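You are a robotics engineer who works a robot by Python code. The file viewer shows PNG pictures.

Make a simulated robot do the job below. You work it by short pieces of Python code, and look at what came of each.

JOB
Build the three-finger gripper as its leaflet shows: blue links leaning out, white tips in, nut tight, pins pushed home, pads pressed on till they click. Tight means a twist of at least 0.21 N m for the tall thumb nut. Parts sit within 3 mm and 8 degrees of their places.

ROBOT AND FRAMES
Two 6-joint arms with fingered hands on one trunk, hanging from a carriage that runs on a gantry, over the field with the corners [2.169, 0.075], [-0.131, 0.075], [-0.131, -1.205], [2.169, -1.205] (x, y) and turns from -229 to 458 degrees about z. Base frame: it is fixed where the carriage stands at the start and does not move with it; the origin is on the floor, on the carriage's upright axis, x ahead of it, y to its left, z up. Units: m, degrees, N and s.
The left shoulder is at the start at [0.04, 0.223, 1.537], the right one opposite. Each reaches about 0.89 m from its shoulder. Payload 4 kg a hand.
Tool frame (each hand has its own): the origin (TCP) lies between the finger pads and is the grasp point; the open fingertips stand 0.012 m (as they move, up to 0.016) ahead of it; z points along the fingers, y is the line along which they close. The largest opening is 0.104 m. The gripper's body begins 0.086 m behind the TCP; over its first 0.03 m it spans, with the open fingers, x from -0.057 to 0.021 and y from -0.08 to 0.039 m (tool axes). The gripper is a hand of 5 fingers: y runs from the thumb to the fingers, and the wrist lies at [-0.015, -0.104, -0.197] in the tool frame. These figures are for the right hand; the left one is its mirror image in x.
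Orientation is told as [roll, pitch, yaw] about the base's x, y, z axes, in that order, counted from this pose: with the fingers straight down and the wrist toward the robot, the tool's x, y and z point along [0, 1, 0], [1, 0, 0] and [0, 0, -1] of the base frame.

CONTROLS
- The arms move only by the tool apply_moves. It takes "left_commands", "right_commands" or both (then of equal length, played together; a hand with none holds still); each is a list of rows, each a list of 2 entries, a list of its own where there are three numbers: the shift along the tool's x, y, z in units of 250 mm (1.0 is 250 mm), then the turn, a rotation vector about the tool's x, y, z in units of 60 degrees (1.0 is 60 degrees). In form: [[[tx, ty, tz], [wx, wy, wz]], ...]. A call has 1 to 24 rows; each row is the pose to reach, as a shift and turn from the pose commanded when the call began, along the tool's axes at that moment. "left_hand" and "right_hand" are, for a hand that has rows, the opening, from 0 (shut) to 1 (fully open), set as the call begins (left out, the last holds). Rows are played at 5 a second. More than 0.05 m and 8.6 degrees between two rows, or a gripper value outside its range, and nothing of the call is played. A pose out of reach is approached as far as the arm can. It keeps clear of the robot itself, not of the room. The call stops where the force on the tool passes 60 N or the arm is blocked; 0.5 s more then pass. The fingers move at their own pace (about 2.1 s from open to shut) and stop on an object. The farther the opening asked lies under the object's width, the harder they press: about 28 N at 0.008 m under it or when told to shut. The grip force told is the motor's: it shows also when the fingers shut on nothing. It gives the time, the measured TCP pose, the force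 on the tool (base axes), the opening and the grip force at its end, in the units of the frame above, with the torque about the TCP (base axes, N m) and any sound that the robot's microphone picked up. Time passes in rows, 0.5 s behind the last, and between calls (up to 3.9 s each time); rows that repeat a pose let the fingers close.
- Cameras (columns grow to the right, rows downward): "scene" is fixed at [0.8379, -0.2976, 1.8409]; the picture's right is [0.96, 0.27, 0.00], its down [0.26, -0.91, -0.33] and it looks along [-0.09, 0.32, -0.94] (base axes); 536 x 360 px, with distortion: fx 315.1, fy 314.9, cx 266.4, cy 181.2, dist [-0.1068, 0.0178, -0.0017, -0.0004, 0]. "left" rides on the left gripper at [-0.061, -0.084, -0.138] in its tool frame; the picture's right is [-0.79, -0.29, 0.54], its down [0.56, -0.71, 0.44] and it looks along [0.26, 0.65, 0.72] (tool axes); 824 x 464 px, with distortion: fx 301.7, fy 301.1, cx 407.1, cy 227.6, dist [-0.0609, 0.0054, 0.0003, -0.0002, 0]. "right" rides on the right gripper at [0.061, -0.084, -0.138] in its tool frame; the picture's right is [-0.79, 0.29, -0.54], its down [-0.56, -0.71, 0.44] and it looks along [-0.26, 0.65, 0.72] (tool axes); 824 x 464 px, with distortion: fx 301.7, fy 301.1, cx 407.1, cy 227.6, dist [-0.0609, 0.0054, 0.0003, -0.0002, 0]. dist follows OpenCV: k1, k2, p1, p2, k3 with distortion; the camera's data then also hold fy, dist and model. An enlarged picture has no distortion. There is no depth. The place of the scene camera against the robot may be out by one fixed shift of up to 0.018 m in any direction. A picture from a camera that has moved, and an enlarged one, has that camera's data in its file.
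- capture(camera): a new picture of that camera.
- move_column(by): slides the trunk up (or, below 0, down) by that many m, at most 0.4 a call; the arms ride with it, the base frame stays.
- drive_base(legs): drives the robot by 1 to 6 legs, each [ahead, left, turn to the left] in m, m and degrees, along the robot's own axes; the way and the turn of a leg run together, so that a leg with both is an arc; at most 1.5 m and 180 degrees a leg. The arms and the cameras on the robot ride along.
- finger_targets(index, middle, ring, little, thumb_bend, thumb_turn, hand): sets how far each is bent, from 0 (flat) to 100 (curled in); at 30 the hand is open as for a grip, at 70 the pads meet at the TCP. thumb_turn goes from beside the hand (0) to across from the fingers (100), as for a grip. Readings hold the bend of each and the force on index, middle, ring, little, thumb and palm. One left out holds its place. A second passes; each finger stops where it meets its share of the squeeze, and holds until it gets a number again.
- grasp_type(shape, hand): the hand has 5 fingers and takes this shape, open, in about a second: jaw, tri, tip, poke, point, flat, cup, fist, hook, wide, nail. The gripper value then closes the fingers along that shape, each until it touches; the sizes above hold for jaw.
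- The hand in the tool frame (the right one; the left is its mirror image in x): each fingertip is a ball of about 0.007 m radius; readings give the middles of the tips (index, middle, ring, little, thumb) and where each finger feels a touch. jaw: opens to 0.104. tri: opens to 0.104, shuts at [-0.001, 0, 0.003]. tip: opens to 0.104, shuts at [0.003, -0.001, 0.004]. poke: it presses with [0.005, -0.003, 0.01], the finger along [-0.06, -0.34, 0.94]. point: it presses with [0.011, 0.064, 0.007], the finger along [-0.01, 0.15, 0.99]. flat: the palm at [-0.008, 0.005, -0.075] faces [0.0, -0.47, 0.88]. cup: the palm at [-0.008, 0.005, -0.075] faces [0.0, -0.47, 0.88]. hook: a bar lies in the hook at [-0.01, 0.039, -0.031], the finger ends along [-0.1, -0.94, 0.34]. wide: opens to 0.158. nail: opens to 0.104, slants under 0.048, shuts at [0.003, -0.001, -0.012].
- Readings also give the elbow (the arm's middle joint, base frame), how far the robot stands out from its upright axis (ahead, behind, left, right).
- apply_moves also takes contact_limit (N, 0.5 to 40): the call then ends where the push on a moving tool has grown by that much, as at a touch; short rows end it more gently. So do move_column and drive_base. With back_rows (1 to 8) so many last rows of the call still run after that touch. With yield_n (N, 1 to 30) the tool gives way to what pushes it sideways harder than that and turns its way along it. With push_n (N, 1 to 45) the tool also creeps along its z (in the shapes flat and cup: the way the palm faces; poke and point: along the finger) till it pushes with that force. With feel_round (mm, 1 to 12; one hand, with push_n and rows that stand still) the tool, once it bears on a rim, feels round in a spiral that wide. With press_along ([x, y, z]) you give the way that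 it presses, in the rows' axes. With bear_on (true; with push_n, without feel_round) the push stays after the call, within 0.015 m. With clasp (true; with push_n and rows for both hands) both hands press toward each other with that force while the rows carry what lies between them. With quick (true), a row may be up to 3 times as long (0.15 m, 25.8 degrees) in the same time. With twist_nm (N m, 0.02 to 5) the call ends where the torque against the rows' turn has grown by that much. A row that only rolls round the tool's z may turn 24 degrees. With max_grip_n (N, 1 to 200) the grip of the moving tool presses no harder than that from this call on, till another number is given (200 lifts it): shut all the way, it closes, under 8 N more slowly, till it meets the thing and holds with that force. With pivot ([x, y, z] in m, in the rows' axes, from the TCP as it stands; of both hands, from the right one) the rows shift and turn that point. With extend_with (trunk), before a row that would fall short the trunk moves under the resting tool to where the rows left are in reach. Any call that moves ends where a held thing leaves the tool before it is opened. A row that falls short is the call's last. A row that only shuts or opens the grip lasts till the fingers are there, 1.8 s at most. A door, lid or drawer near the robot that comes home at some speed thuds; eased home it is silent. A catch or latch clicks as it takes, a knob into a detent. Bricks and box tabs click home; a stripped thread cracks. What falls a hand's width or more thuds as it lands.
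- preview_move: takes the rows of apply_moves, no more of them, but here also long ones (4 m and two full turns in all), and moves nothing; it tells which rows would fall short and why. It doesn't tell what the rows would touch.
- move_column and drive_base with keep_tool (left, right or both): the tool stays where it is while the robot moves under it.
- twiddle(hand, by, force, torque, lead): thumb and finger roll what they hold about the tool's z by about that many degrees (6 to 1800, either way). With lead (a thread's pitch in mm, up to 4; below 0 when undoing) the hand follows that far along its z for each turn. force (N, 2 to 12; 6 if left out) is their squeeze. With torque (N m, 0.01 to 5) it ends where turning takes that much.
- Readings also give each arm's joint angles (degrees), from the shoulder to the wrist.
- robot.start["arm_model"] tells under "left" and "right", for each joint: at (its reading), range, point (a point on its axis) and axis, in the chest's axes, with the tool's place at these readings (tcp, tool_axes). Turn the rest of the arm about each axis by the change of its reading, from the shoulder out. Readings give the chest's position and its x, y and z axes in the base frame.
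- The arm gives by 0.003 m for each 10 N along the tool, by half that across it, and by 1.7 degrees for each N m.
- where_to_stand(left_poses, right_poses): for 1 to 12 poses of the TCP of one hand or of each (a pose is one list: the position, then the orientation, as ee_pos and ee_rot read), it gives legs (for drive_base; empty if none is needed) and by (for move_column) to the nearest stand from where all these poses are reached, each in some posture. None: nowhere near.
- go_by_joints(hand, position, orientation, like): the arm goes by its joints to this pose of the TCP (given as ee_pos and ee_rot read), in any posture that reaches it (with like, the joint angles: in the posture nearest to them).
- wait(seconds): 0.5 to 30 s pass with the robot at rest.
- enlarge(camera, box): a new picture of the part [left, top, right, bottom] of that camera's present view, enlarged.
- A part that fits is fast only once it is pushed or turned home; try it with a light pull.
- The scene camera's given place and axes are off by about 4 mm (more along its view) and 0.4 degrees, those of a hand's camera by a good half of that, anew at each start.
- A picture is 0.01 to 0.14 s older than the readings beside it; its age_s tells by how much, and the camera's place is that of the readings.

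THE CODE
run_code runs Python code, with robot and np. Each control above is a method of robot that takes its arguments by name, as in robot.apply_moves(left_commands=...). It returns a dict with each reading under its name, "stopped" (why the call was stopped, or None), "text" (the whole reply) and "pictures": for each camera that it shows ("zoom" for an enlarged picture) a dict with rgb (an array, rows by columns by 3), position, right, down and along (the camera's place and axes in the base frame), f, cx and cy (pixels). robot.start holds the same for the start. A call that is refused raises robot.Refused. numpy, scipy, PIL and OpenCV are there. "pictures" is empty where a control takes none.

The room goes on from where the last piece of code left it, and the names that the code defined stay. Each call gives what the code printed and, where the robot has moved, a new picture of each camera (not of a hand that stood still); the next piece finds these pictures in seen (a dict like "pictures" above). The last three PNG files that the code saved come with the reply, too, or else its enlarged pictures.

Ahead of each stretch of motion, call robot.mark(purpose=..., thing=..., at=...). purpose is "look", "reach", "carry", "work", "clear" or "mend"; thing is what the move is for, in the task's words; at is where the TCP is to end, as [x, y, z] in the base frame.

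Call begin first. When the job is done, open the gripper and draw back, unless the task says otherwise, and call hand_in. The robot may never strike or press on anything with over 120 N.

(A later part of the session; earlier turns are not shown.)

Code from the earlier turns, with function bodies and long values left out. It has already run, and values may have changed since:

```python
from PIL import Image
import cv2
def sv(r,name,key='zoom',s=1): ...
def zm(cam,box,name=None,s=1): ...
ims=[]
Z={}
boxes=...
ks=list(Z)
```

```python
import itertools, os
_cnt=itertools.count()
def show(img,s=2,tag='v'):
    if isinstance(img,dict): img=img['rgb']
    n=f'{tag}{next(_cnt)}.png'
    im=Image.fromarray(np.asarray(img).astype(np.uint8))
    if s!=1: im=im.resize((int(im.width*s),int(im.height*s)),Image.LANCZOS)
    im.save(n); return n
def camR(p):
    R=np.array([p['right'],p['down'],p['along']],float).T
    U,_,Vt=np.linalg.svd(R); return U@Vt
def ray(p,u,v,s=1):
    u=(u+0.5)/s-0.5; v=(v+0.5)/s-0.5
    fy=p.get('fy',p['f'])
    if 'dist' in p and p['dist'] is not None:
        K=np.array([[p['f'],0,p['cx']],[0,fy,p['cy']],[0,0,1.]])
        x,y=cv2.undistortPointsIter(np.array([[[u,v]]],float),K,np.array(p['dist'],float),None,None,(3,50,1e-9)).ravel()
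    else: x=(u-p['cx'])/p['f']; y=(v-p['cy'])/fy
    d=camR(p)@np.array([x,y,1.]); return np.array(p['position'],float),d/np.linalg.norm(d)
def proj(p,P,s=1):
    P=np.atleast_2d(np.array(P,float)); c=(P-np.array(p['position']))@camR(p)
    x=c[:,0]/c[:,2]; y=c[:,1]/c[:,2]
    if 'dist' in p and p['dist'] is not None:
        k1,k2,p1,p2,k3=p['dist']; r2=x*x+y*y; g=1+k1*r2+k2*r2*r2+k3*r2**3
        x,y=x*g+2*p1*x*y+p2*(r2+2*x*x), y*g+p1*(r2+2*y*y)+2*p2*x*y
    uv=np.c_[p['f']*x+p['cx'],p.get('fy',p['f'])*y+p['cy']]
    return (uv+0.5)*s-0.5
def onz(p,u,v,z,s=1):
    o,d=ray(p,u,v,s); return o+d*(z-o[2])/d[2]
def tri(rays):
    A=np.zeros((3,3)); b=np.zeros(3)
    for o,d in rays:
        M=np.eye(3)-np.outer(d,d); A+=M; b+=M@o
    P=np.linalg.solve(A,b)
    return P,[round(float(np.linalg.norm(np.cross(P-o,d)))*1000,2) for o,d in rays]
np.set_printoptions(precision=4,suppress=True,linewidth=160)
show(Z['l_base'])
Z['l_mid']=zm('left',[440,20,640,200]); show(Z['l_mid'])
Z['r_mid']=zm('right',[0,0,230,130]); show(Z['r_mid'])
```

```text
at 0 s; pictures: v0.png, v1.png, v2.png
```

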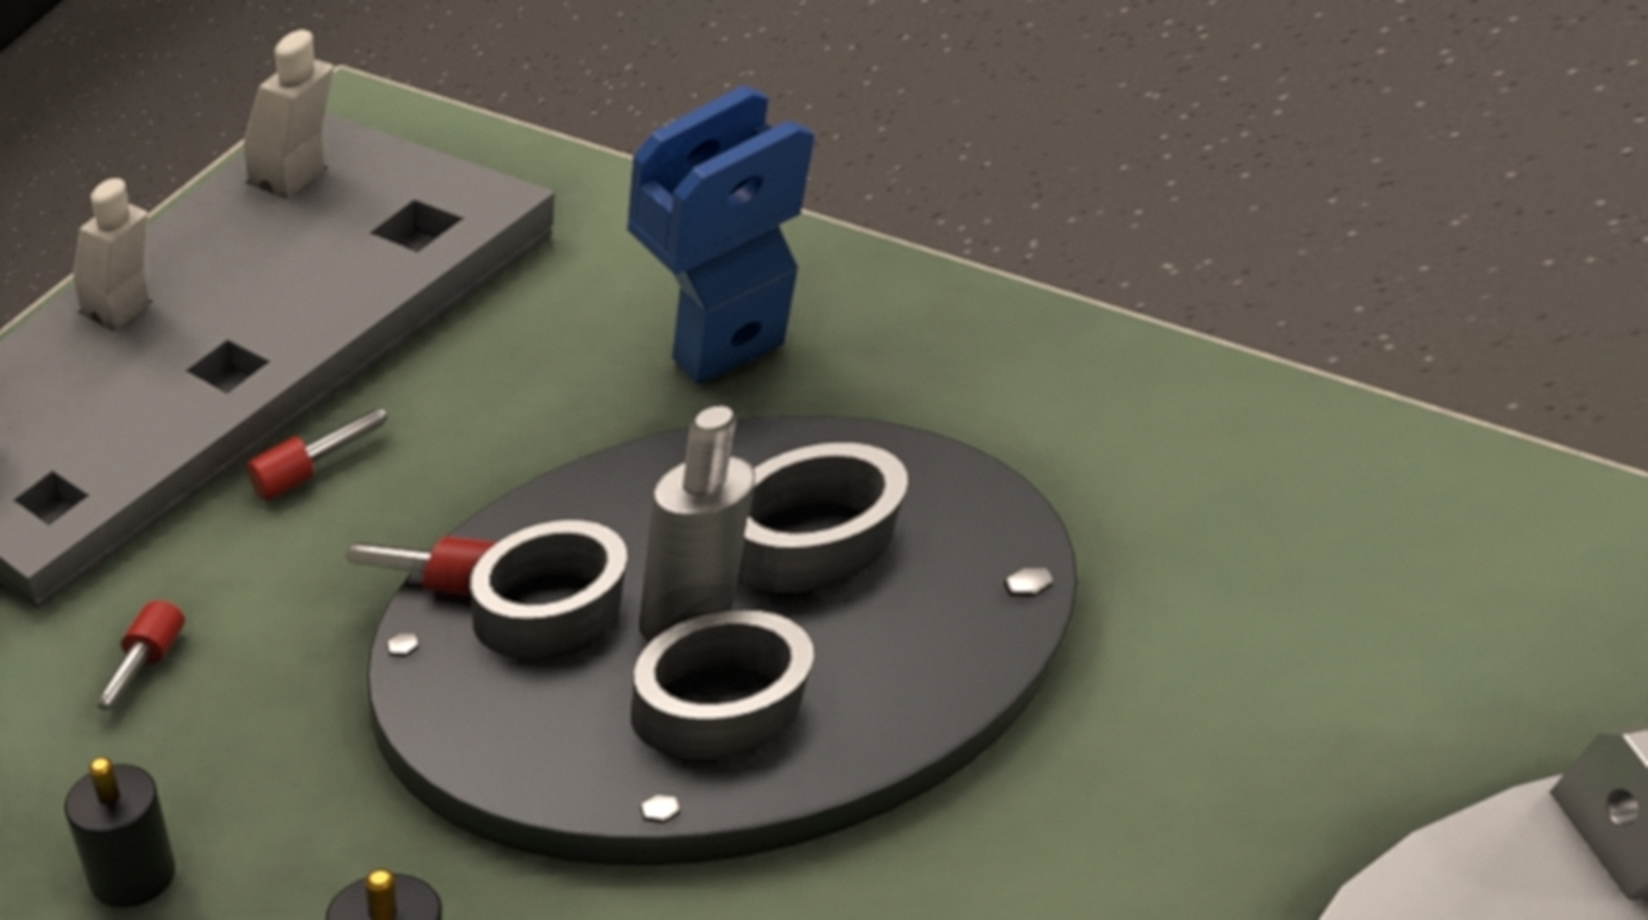

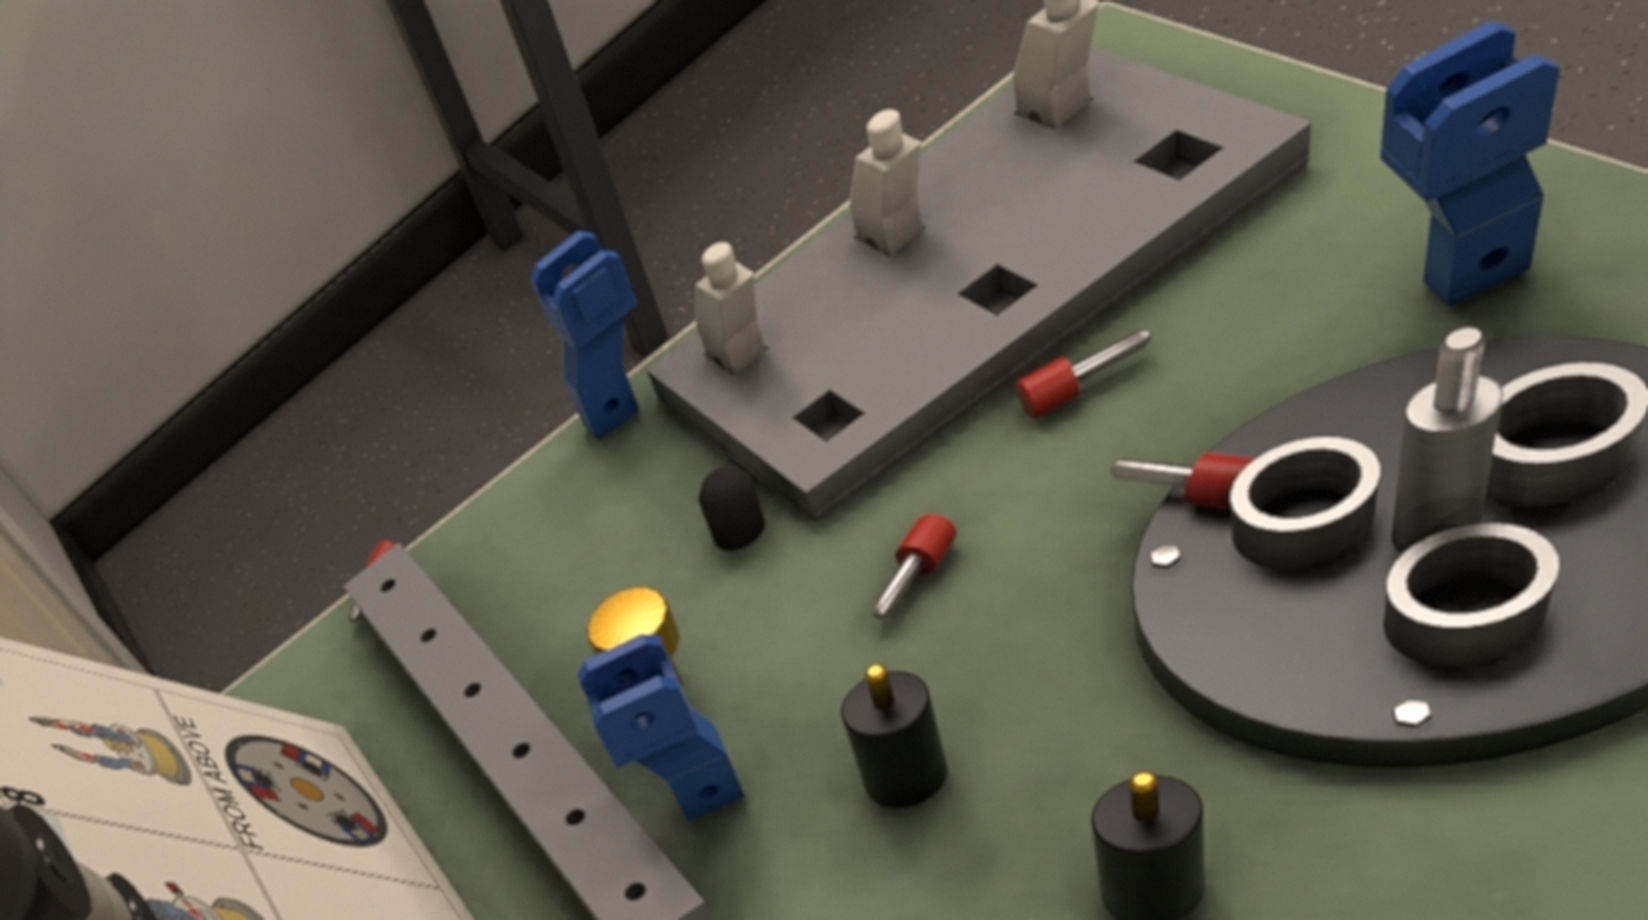

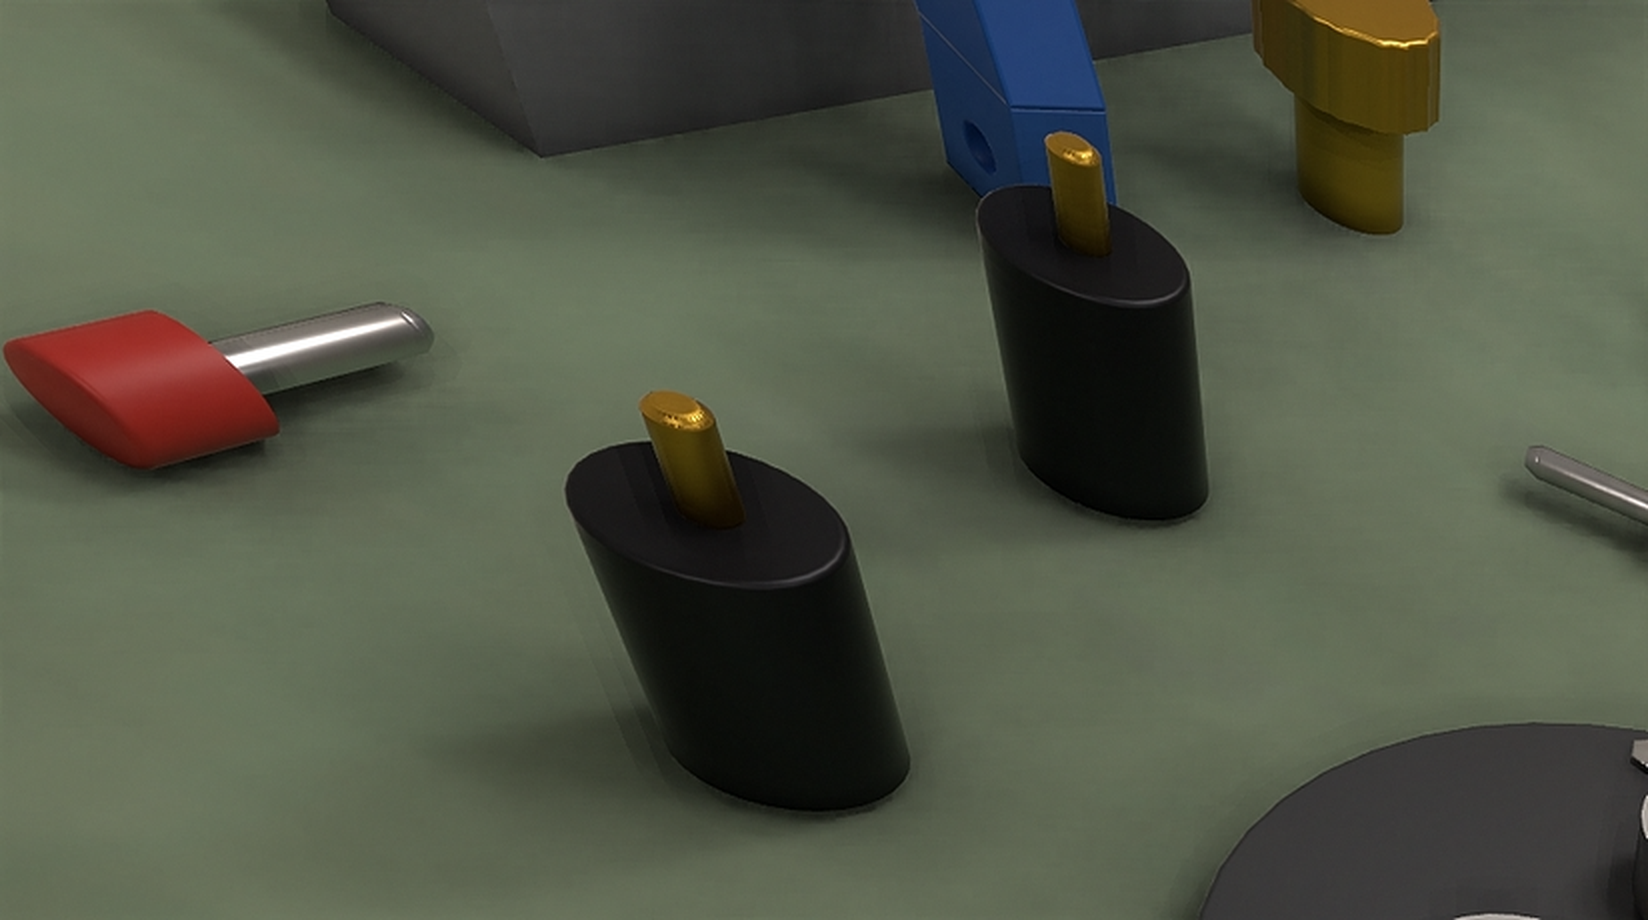

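```python
from scipy.spatial.transform import Rotation as Rot
from scipy.optimize import least_squares
def S(k,u,v,off=0): return (Z[k],((u-off)+.5)/2-.5,(v+.5)/(720/357)-.5,'scene')
def H(k,u,v): return (Z[k],(u+.5)/2-.5,(v+.5)/2-.5,'right' if k[0]=='r' else 'left')
obs={
'A':[S('base',392,214),H('r_base',409,474),H('l_base',660,806)],
'B':[S('base',687,294),H('r_base',811,221),H('l_base',402,643)],
'C':[S('base',600,583),H('r_base',1237,526)],
'D':[S('base',298,500),H('r_base',955,820),H('l_base',1029,580)],
'stud':[S('base',486,321),H('r_base',941,214),H('l_base',714,417)],
'M1':[S('mid',1297,414,1072),H('r_mid',672,406),H('l_mid',1143,780)],
'M2':[S('mid',1588,415,1072),H('r_mid',1070,144),H('l_mid',876,672)],
'h1a':[S('rack',1632,123,1072),H('r_rack',673,225),H('l_mid',794,416)],
'h1b':[S('rack',1620,174,1072),H('r_rack',722,262),H('l_mid',829,390)],
'h1c':[S('rack',1546,156,1072),H('r_rack',680,289),H('l_mid',864,413)],
'h1d':[S('rack',1562,105,1072),H('r_rack',630,251),H('l_mid',828,440)],
'pc':[S('plate',1533,373,1072),H('r_plate',649,398)],
'p1':[S('plate',1461,302,1072),H('r_plate',340,550)],
'p2':[S('plate',1638,344,1072),H('r_plate',701,197)],
'p3':[S('plate',1499,473,1072),H('r_plate',858,474)],
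'tip2':[S('rack',1745,361,1072),H('r_rack',1031,211),H('l_mid',884,121)],
'tip3':[S('rack',1688,603,1072),H('r_rack',1218,376),H('l_base',294,41)],
'rackc':[S('rack',1522,36,1072),H('r_rack',532,215),H('l_mid',811,489)],
}
for k,o in obs.items():
    print(k,tri([ray(p,u,v) for p,u,v,c in o]), tri([ray(p,u,v) for p,u,v,c in o if c!='scene']) if len(o)==3 else '')
```

```text
A (array([0.6626, 0.0333, 0.8716]), [6.16, 6.72, 2.47]) (array([0.668 , 0.0303, 0.8634]), [1.07, 1.07])
B (array([0.7468, 0.0335, 0.8707]), [5.86, 6.66, 2.11]) (array([0.7537, 0.0305, 0.8627]), [0.93, 0.93])
C (array([ 0.7442, -0.0518,  0.8728]), [5.17, 5.17]) 
D (array([ 0.6622, -0.0506,  0.8723]), [4.61, 5.83, 3.37]) (array([ 0.6681, -0.0547,  0.8631]), [1.24, 1.24])
stud (array([ 0.7049, -0.0087,  0.9332]), [5.1, 5.84, 2.4]) (array([ 0.7104, -0.012 ,  0.9272]), [1.37, 1.37])
M1 (array([0.6646, 0.102 , 0.9108]), [7.21, 7.07, 1.65]) (array([0.6694, 0.0994, 0.9042]), [0.77, 0.77])
M2 (array([0.7407, 0.1234, 0.9105]), [7.25, 7.12, 1.04]) (array([0.7466, 0.121 , 0.9039]), [0.48, 0.48])
h1a (array([0.8893, 0.0631, 0.8718]), [6.33, 6.76, 1.28]) (array([0.898 , 0.0602, 0.8645]), [0.84, 0.84])
h1b (array([0.8896, 0.0486, 0.8717]), [5.69, 6.42, 1.36]) (array([0.8986, 0.0458, 0.8644]), [0.5, 0.5])
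h1c (array([0.869 , 0.0483, 0.8714]), [5.66, 6.51, 1.77]) (array([0.8779, 0.0455, 0.8638]), [0.83, 0.83])
h1d (array([0.8694, 0.0629, 0.8711]), [6.56, 6.87, 1.29]) (array([0.8776, 0.0598, 0.8638]), [0.97, 0.97])
pc (array([ 0.5195, -0.0492,  0.8901]), [4.17, 4.17]) 
p1 (array([ 0.4963, -0.038 ,  0.8965]), [4.82, 4.82]) 
p2 (array([ 0.5424, -0.0322,  0.8823]), [4.93, 4.93]) 
p3 (array([ 0.521 , -0.0775,  0.8933]), [2.79, 2.79]) 
tip2 (array([ 0.929 , -0.0085,  0.92  ]), [5.04, 5.82, 1.41]) (array([ 0.938 , -0.0122,  0.9141]), [0.65, 0.65])
tip3 (array([ 0.9286, -0.0729,  0.9202]), [4.26, 5.58, 2.29]) (array([ 0.9388, -0.0776,  0.9139]), [1.15, 1.15])
rackc (array([0.854 , 0.0796, 0.8722]), [6.17, 6.29, 1.1]) (array([0.8609, 0.0769, 0.8656]), [0.85, 0.85])
at 0 s; pictures: none, as the robot has not moved
```

```python
CAL={'scene':np.zeros(6),'left':np.zeros(6),'right':np.zeros(6)}
def corr(p,cam,c=None):
    c=CAL[cam] if c is None else c
    R=camR(p); q=dict(p)
    q['position']=np.array(p['position'])+R@c[:3]
    R2=R@Rot.from_rotvec(c[3:]).as_matrix()
    q['right'],q['down'],q['along']=R2.T
    return q
def bundle(obs,extra=None,verbose=True):
    names=list(obs); cams=['scene','left','right']
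    P0=np.array([tri([ray(corr(p,c),u,v) for p,u,v,c in obs[k]])[0] for k in names])
    def res(x):
        C={c:x[6*i:6*i+6] for i,c in enumerate(cams)}; P=dict(zip(names,x[18:].reshape(-1,3))); r=[]
        for k in names:
            for p,u,v,c in obs[k]:
                o,d=ray(corr(p,c,C[c]),u,v); r+=list(np.cross(P[k]-o,d)/0.0004)
        r+=list(C['scene'][:3]/0.011)+list(C['scene'][3:]/np.radians(.4))
        for c in ('left','right'): r+=list(C[c][:3]/0.002)+list(C[c][3:]/np.radians(.25))
        if extra: r+=extra(P,C)
        return np.array(r)
    s=least_squares(res,np.r_[CAL['scene'],CAL['left'],CAL['right'],P0.ravel()],x_scale=0.001)
    for i,c in enumerate(cams): CAL[c]=s.x[6*i:6*i+6]
    P=dict(zip(names,s.x[18:].reshape(-1,3)))
    if verbose:
        for c in cams: print(c,CAL[c][:3]*1000,np.degrees(CAL[c][3:]))
        for k in names: print(k,P[k],tri([ray(corr(p,c),u,v) for p,u,v,c in obs[k]])[1])
    return P
def ex(P,C):
    r=[]
    for g in (['A','B','C','D'],['h1a','h1b','h1c','h1d','rackc'],['pc','p1','p2','p3'],['M1','M2'],['tip2','tip3']):
        z=np.array([P[k][2] for k in g]); r+=list((z-z.mean())/0.0003)
    return r
PP=bundle(obs,ex)
```

```text
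scene [1.2778 3.2491 7.9738] [-0.4706  0.1728  0.0028]
left [-0.0278  0.4655 -0.1315] [-0.0138  0.0826  0.2396]
right [ 0.5042 -0.2821  0.0256] [ 0.0727 -0.1611 -0.1079]
A [0.6665 0.0308 0.8637] [0.08, 0.09, 0.11]
B [0.7513 0.0308 0.8637] [0.17, 0.17, 0.17]
C [ 0.751  -0.0541  0.8637] [0.32, 0.32]
D [ 0.6664 -0.054   0.8636] [0.15, 0.18, 0.14]
stud [ 0.7091 -0.0117  0.9271] [0.33, 0.5, 0.36]
M1 [0.6681 0.0998 0.9046] [0.1, 0.05, 0.06]
M2 [0.7447 0.1212 0.9046] [0.14, 0.28, 0.22]
h1a [0.8942 0.0606 0.8659] [0.23, 0.19, 0.07]
h1b [0.8945 0.046  0.8658] [0.33, 0.38, 0.37]
h1c [0.8738 0.0456 0.8657] [0.46, 0.11, 0.43]
h1d [0.8741 0.0603 0.8656] [0.52, 0.34, 0.3]
pc [ 0.5193 -0.0461  0.8581] [0.11, 0.11]
p1 [ 0.4928 -0.0321  0.8581] [0.1, 0.1]
p2 [ 0.5447 -0.0302  0.8582] [0.1, 0.1]
p3 [ 0.5204 -0.076   0.8581] [0.04, 0.04]
tip2 [ 0.9336 -0.0116  0.9154] [0.14, 0.23, 0.18]
tip3 [ 0.9336 -0.0764  0.9155] [0.1, 0.28, 0.27]
rackc [0.8587 0.0772 0.8659] [0.35, 0.45, 0.36]
at 0 s; pictures: none, as the robot has not moved
```

```python
def rect(p,cam,O,e1,e2,w,h,res=0.0002,grid=0.01,lab=True):
    """resample picture on plane O + a*e1 + b*e2 (b up), a in +-w/2"""
    q=corr(p,cam); O=np.array(O,float); e1=np.array(e1,float); e2=np.array(e2,float)
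    W=int(w/res); Hh=int(h/res)
    a=(np.arange(W)-W/2)*res; b=(Hh/2-np.arange(Hh))*res
    A,B=np.meshgrid(a,b); P=O+A[...,None]*e1+B[...,None]*e2
    uv=proj(q,P.reshape(-1,3)).reshape(Hh,W,2).astype(np.float32)
    im=cv2.remap(np.ascontiguousarray(p['rgb']),uv[...,0],uv[...,1],cv2.INTER_CUBIC)
    if grid:
        ov=im.copy()
        for k in range(-int(w/2/grid),int(w/2/grid)+1):
            x=int(round(W/2+k*grid/res)); cv2.line(ov,(x,0),(x,Hh),(0,255,255) if k else (255,0,255),1)
        for k in range(-int(h/2/grid),int(h/2/grid)+1):
            y=int(round(Hh/2-k*grid/res)); cv2.line(ov,(0,y),(W,y),(0,255,255) if k else (255,0,255),1)
        im=cv2.addWeighted(im,.7,ov,.3,0)
    return im
def T(*o):
    return tri([ray(corr(p,c),u,v) for p,u,v,c in o])
def OZ(o,z): p,u,v,c=o; return onz(corr(p,c),u,v,z)
print('cupA',T(S('base',416,303),H('r_base',679,472),H('l_base',723,665)))
print('cupB',T(S('base',601,354),H('l_base',548,568)))
print('cupC',T(S('base',460,484),H('r_base',1059,565)))
print('post top',T(S('base',488,343),H('r_base',922,313),H('l_base',704,484)))
print('link1 foot corner',T(H('r_base',1443,628),S('rack',1090,575,1072)))
print('rack foot',T(H('r_rack',526,268),H('l_mid',815,519)))
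print('holder foot',T(H('r_mid',541,156),S('mid',1606,262,1072)))
print('link1 hole up',T(H('r_base',1489,362),H('l_base',745,188)))
print('link1 hole low',T(H('r_base',1429,563),H('l_base',746,333)))
print('link2 hole low',T(H('r_mid',978,147),H('l_mid',708,791)))
print('link3 hole low',T(H('r_rack',706,80),H('l_mid',611,404)))
print('pin tip a',T(H('r_rack',316,281),H('l_mid',881,611),S('base',917,153)))
print('pin tip b',T(H('r_rack',829,560),H('l_mid',1146,336),S('base',922,572)))
print('pin tip c',T(H('r_rack',565,482),H('l_mid',1117,467),S('base',795,356)))
print('pin a head',T(H('r_rack',463,342),H('l_mid',927,544),S('base',940,250)))
print('pin b head',T(H('r_rack',747,476),H('l_mid',1047,388),S('base',973,481)))
print('nut top',T(S('mid',1941,414,1072),H('l_mid',629,620)))
print('motor top',T(S('mid',1300,441,1072),H('r_mid',708,514)))
```

```text
cupA (array([0.6826, 0.0035, 0.8777]), [0.12, 0.1, 0.17])
cupB (array([0.7348, 0.0033, 0.8779]), [0.03, 0.03])
cupC (array([ 0.7088, -0.0415,  0.8773]), [0.01, 0.01])
post top (array([ 0.7089, -0.0116,  0.9079]), [0.22, 0.19, 0.11])
link1 foot corner (array([ 0.7834, -0.0946,  0.8398]), [0.7, 0.7])
rack foot (array([0.8605, 0.0776, 0.8505]), [0.06, 0.06])
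holder foot (array([0.7311, 0.1943, 0.8501]), [0.05, 0.05])
link1 hole up (array([ 0.7725, -0.076 ,  0.9139]), [0.08, 0.08])
link1 hole low (array([ 0.775 , -0.0851,  0.8617]), [0.15, 0.15])
link2 hole low (array([0.7765, 0.1692, 0.8619]), [0.16, 0.16])
link3 hole low (array([0.97  , 0.0955, 0.862 ]), [0.27, 0.27])
pin tip a (array([0.8013, 0.0903, 0.8576]), [0.16, 0.08, 0.15])
pin tip b (array([ 0.833 , -0.0256,  0.8574]), [0.18, 0.15, 0.13])
pin tip c (array([0.7848, 0.02  , 0.8691]), [0.09, 0.12, 0.06])
pin a head (array([0.8147, 0.0645, 0.857 ]), [0.5, 0.38, 0.2])
pin b head (array([0.8401, 0.003 , 0.857 ]), [0.29, 0.27, 0.22])
nut top (array([0.8369, 0.1553, 0.8891]), [0.26, 0.26])
motor top (array([0.6682, 0.0993, 0.8892]), [0.49, 0.49])
at 0 s; pictures: none, as the robot has not moved
```

```python
ZT=0.850; C0=np.array([0.7088,-0.0116])
X=np.array([1.,0,0]);Y=np.array([0,1.,0]);UP=np.array([0,0,1.])
def szoom(P,cam='scene',w=None):
    p=robot.start['pictures']['scene'] if cam=='scene' else robot.capture(camera=cam)['pictures'][cam]
    u,v=proj(corr(p,cam),P)[0]
    Hh,W=p['rgb'].shape[:2]
    w=w or W/6; h=w*Hh/W
    l=int(np.clip(round(u-w/2),0,W-w)); t=int(np.clip(round(v-h/2),0,Hh-h))
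    return zm(cam,[l,t,int(l+w),int(t+h)])
show(np.hstack([rect(Z['r_base'],'right',[*C0,0.878],X,Y,0.15,0.15),rect(Z['r_plate'],'right',[0.5193,-0.0461,0.858],X,Y,0.15,0.15)]),1.2)
Z['ring2']=szoom([0.53,0.10,0.88])
Z['l_ring']=zm('left',[570,220,824,400])
show(np.hstack([rect(Z['ring2'],'scene',[0.52,0.095,0.896],X,Y,0.15,0.15),rect(Z['l_ring'],'left',[0.52,0.095,0.896],X,Y,0.15,0.15)]),1.2)
show(Z['l_ring'])
```

```text
at 0 s; pictures: v3.png, v4.png, v5.png
```

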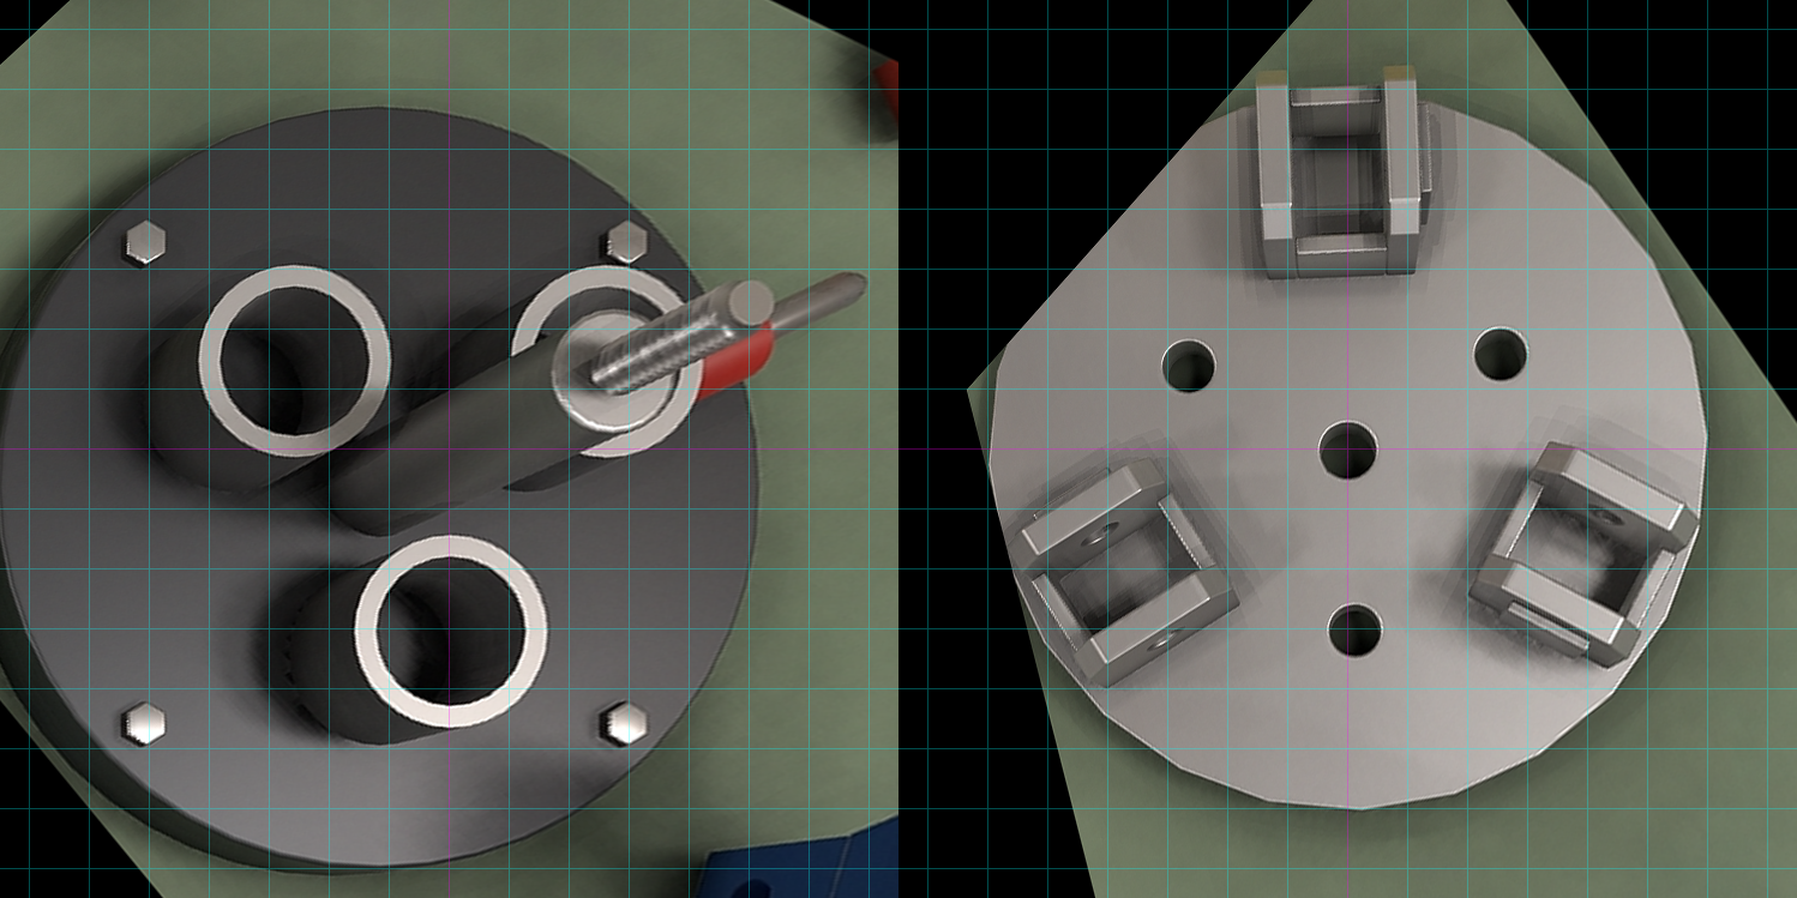

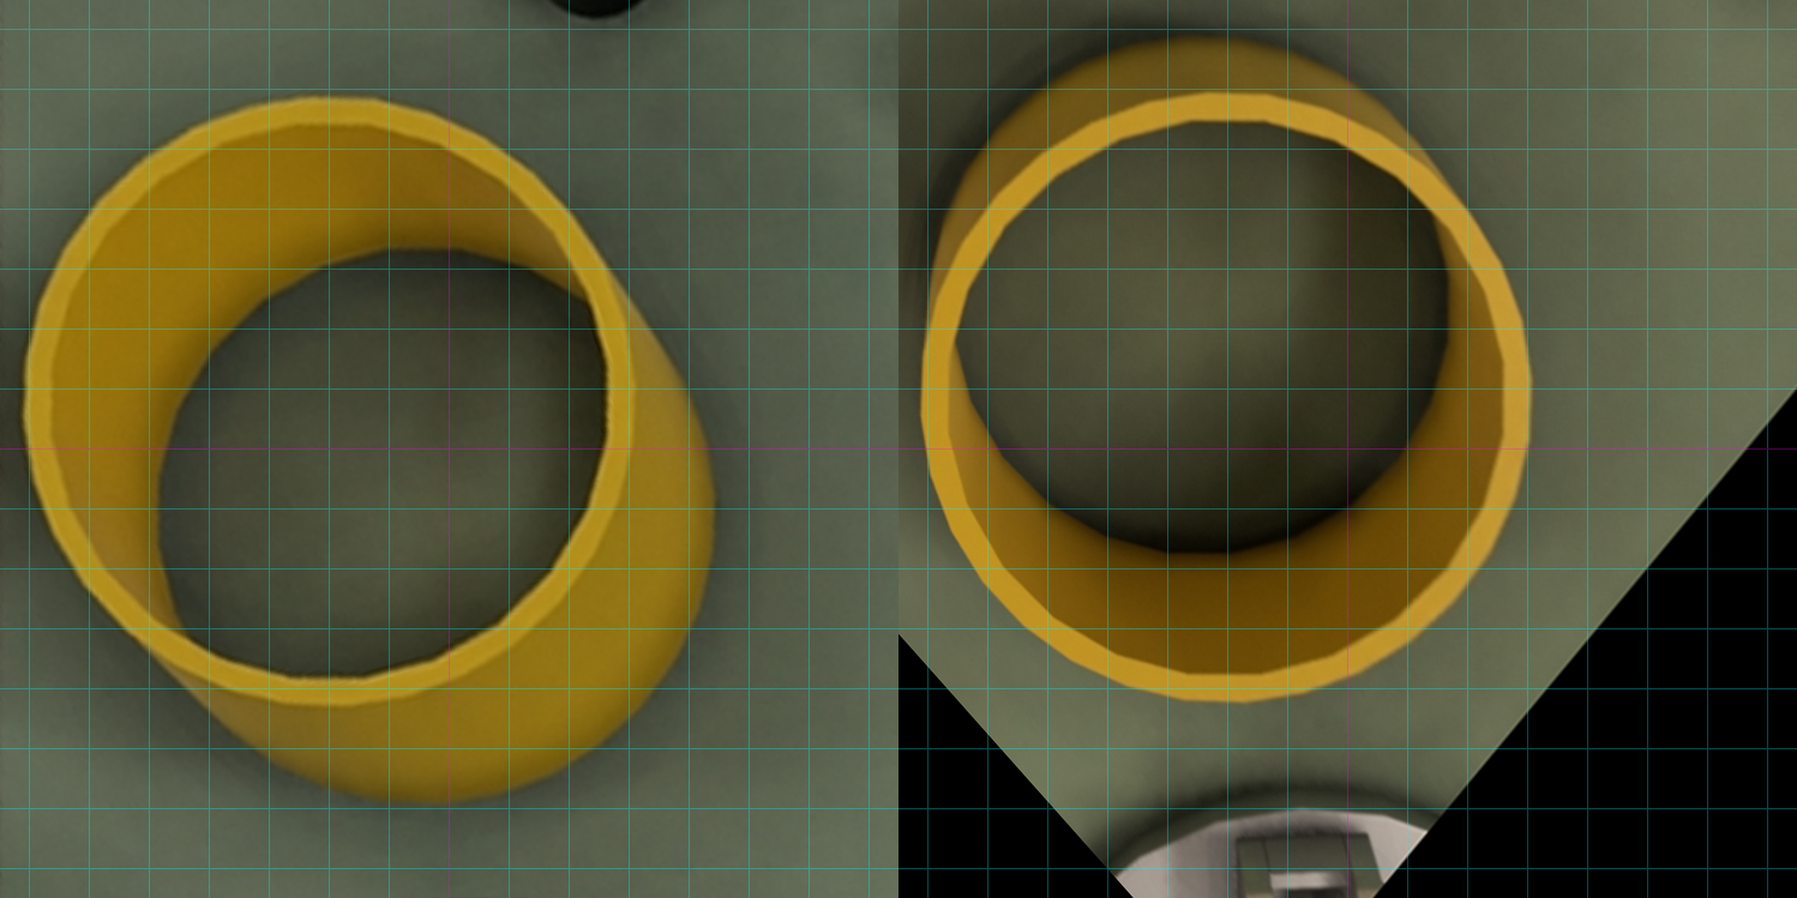

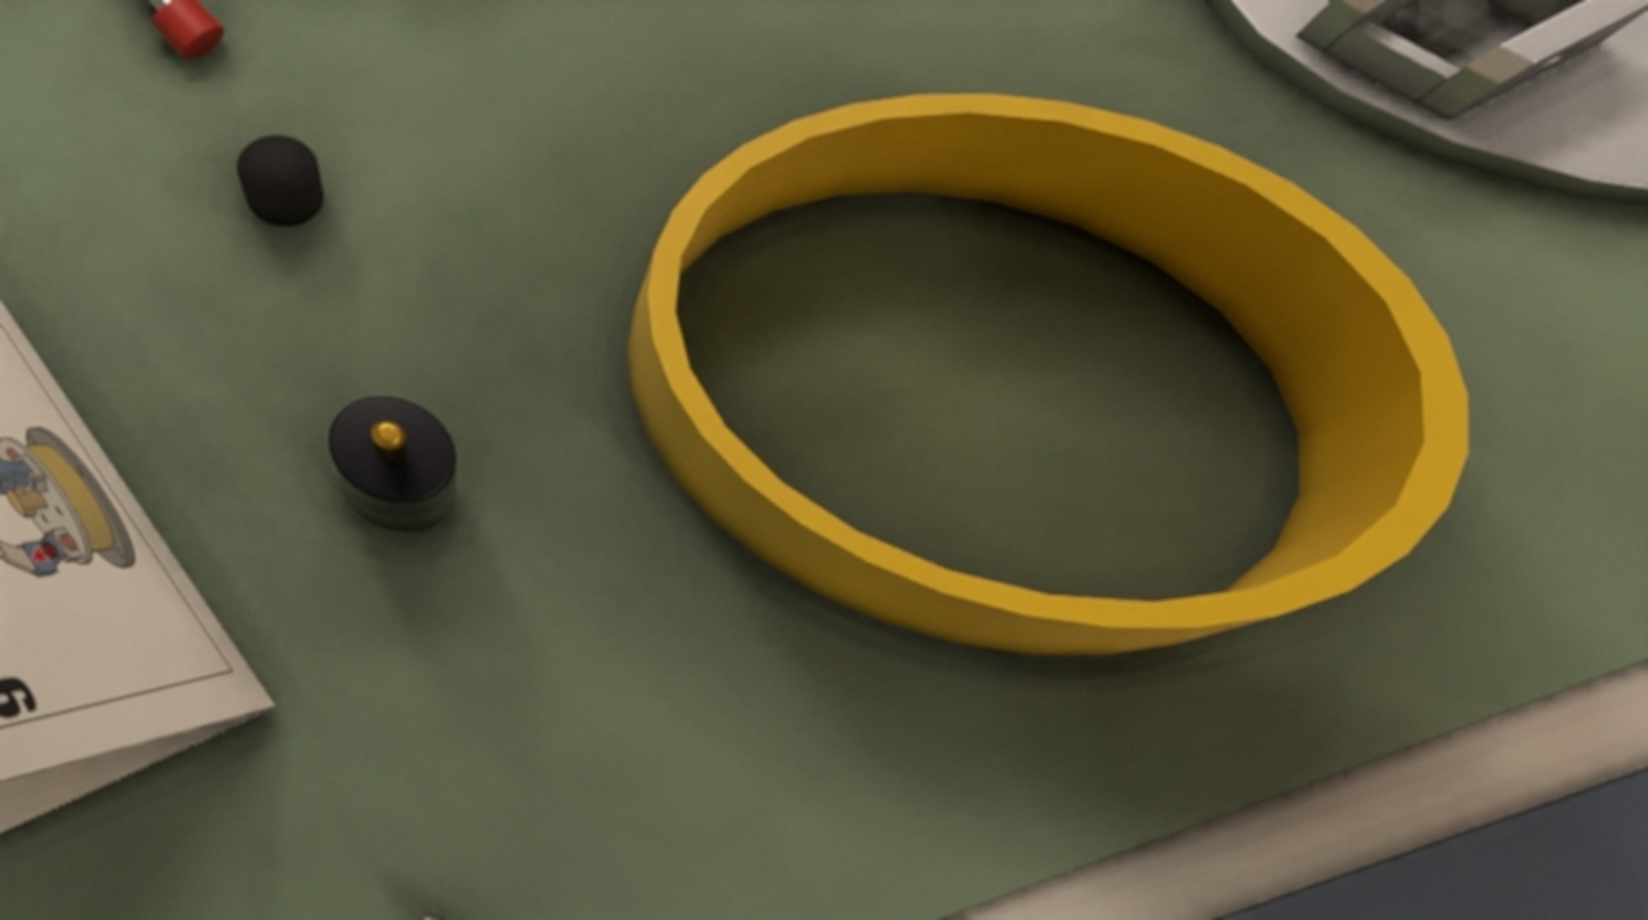

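```python
Z['l1']=szoom([0.78,-0.075,0.89]); Z['l2']=szoom([0.79,0.175,0.89]); Z['l3']=szoom([0.975,0.10,0.89])
show(np.hstack([rect(Z[k],'scene',c,X,Y,0.08,0.08,0.00015) for k,c in (('l1',[0.78,-0.075,0.926]),('l2',[0.785,0.18,0.926]),('l3',[0.975,0.10,0.926]))]),1.1)
Z['r_l1']=zm('right',[290,90,410,175]); show(Z['r_l1'])
Z['l_l1']=zm('left',[620,20,720,90]); show(Z['l_l1'])
```

```text
at 0 s; pictures: v6.png, v7.png, v8.png
```

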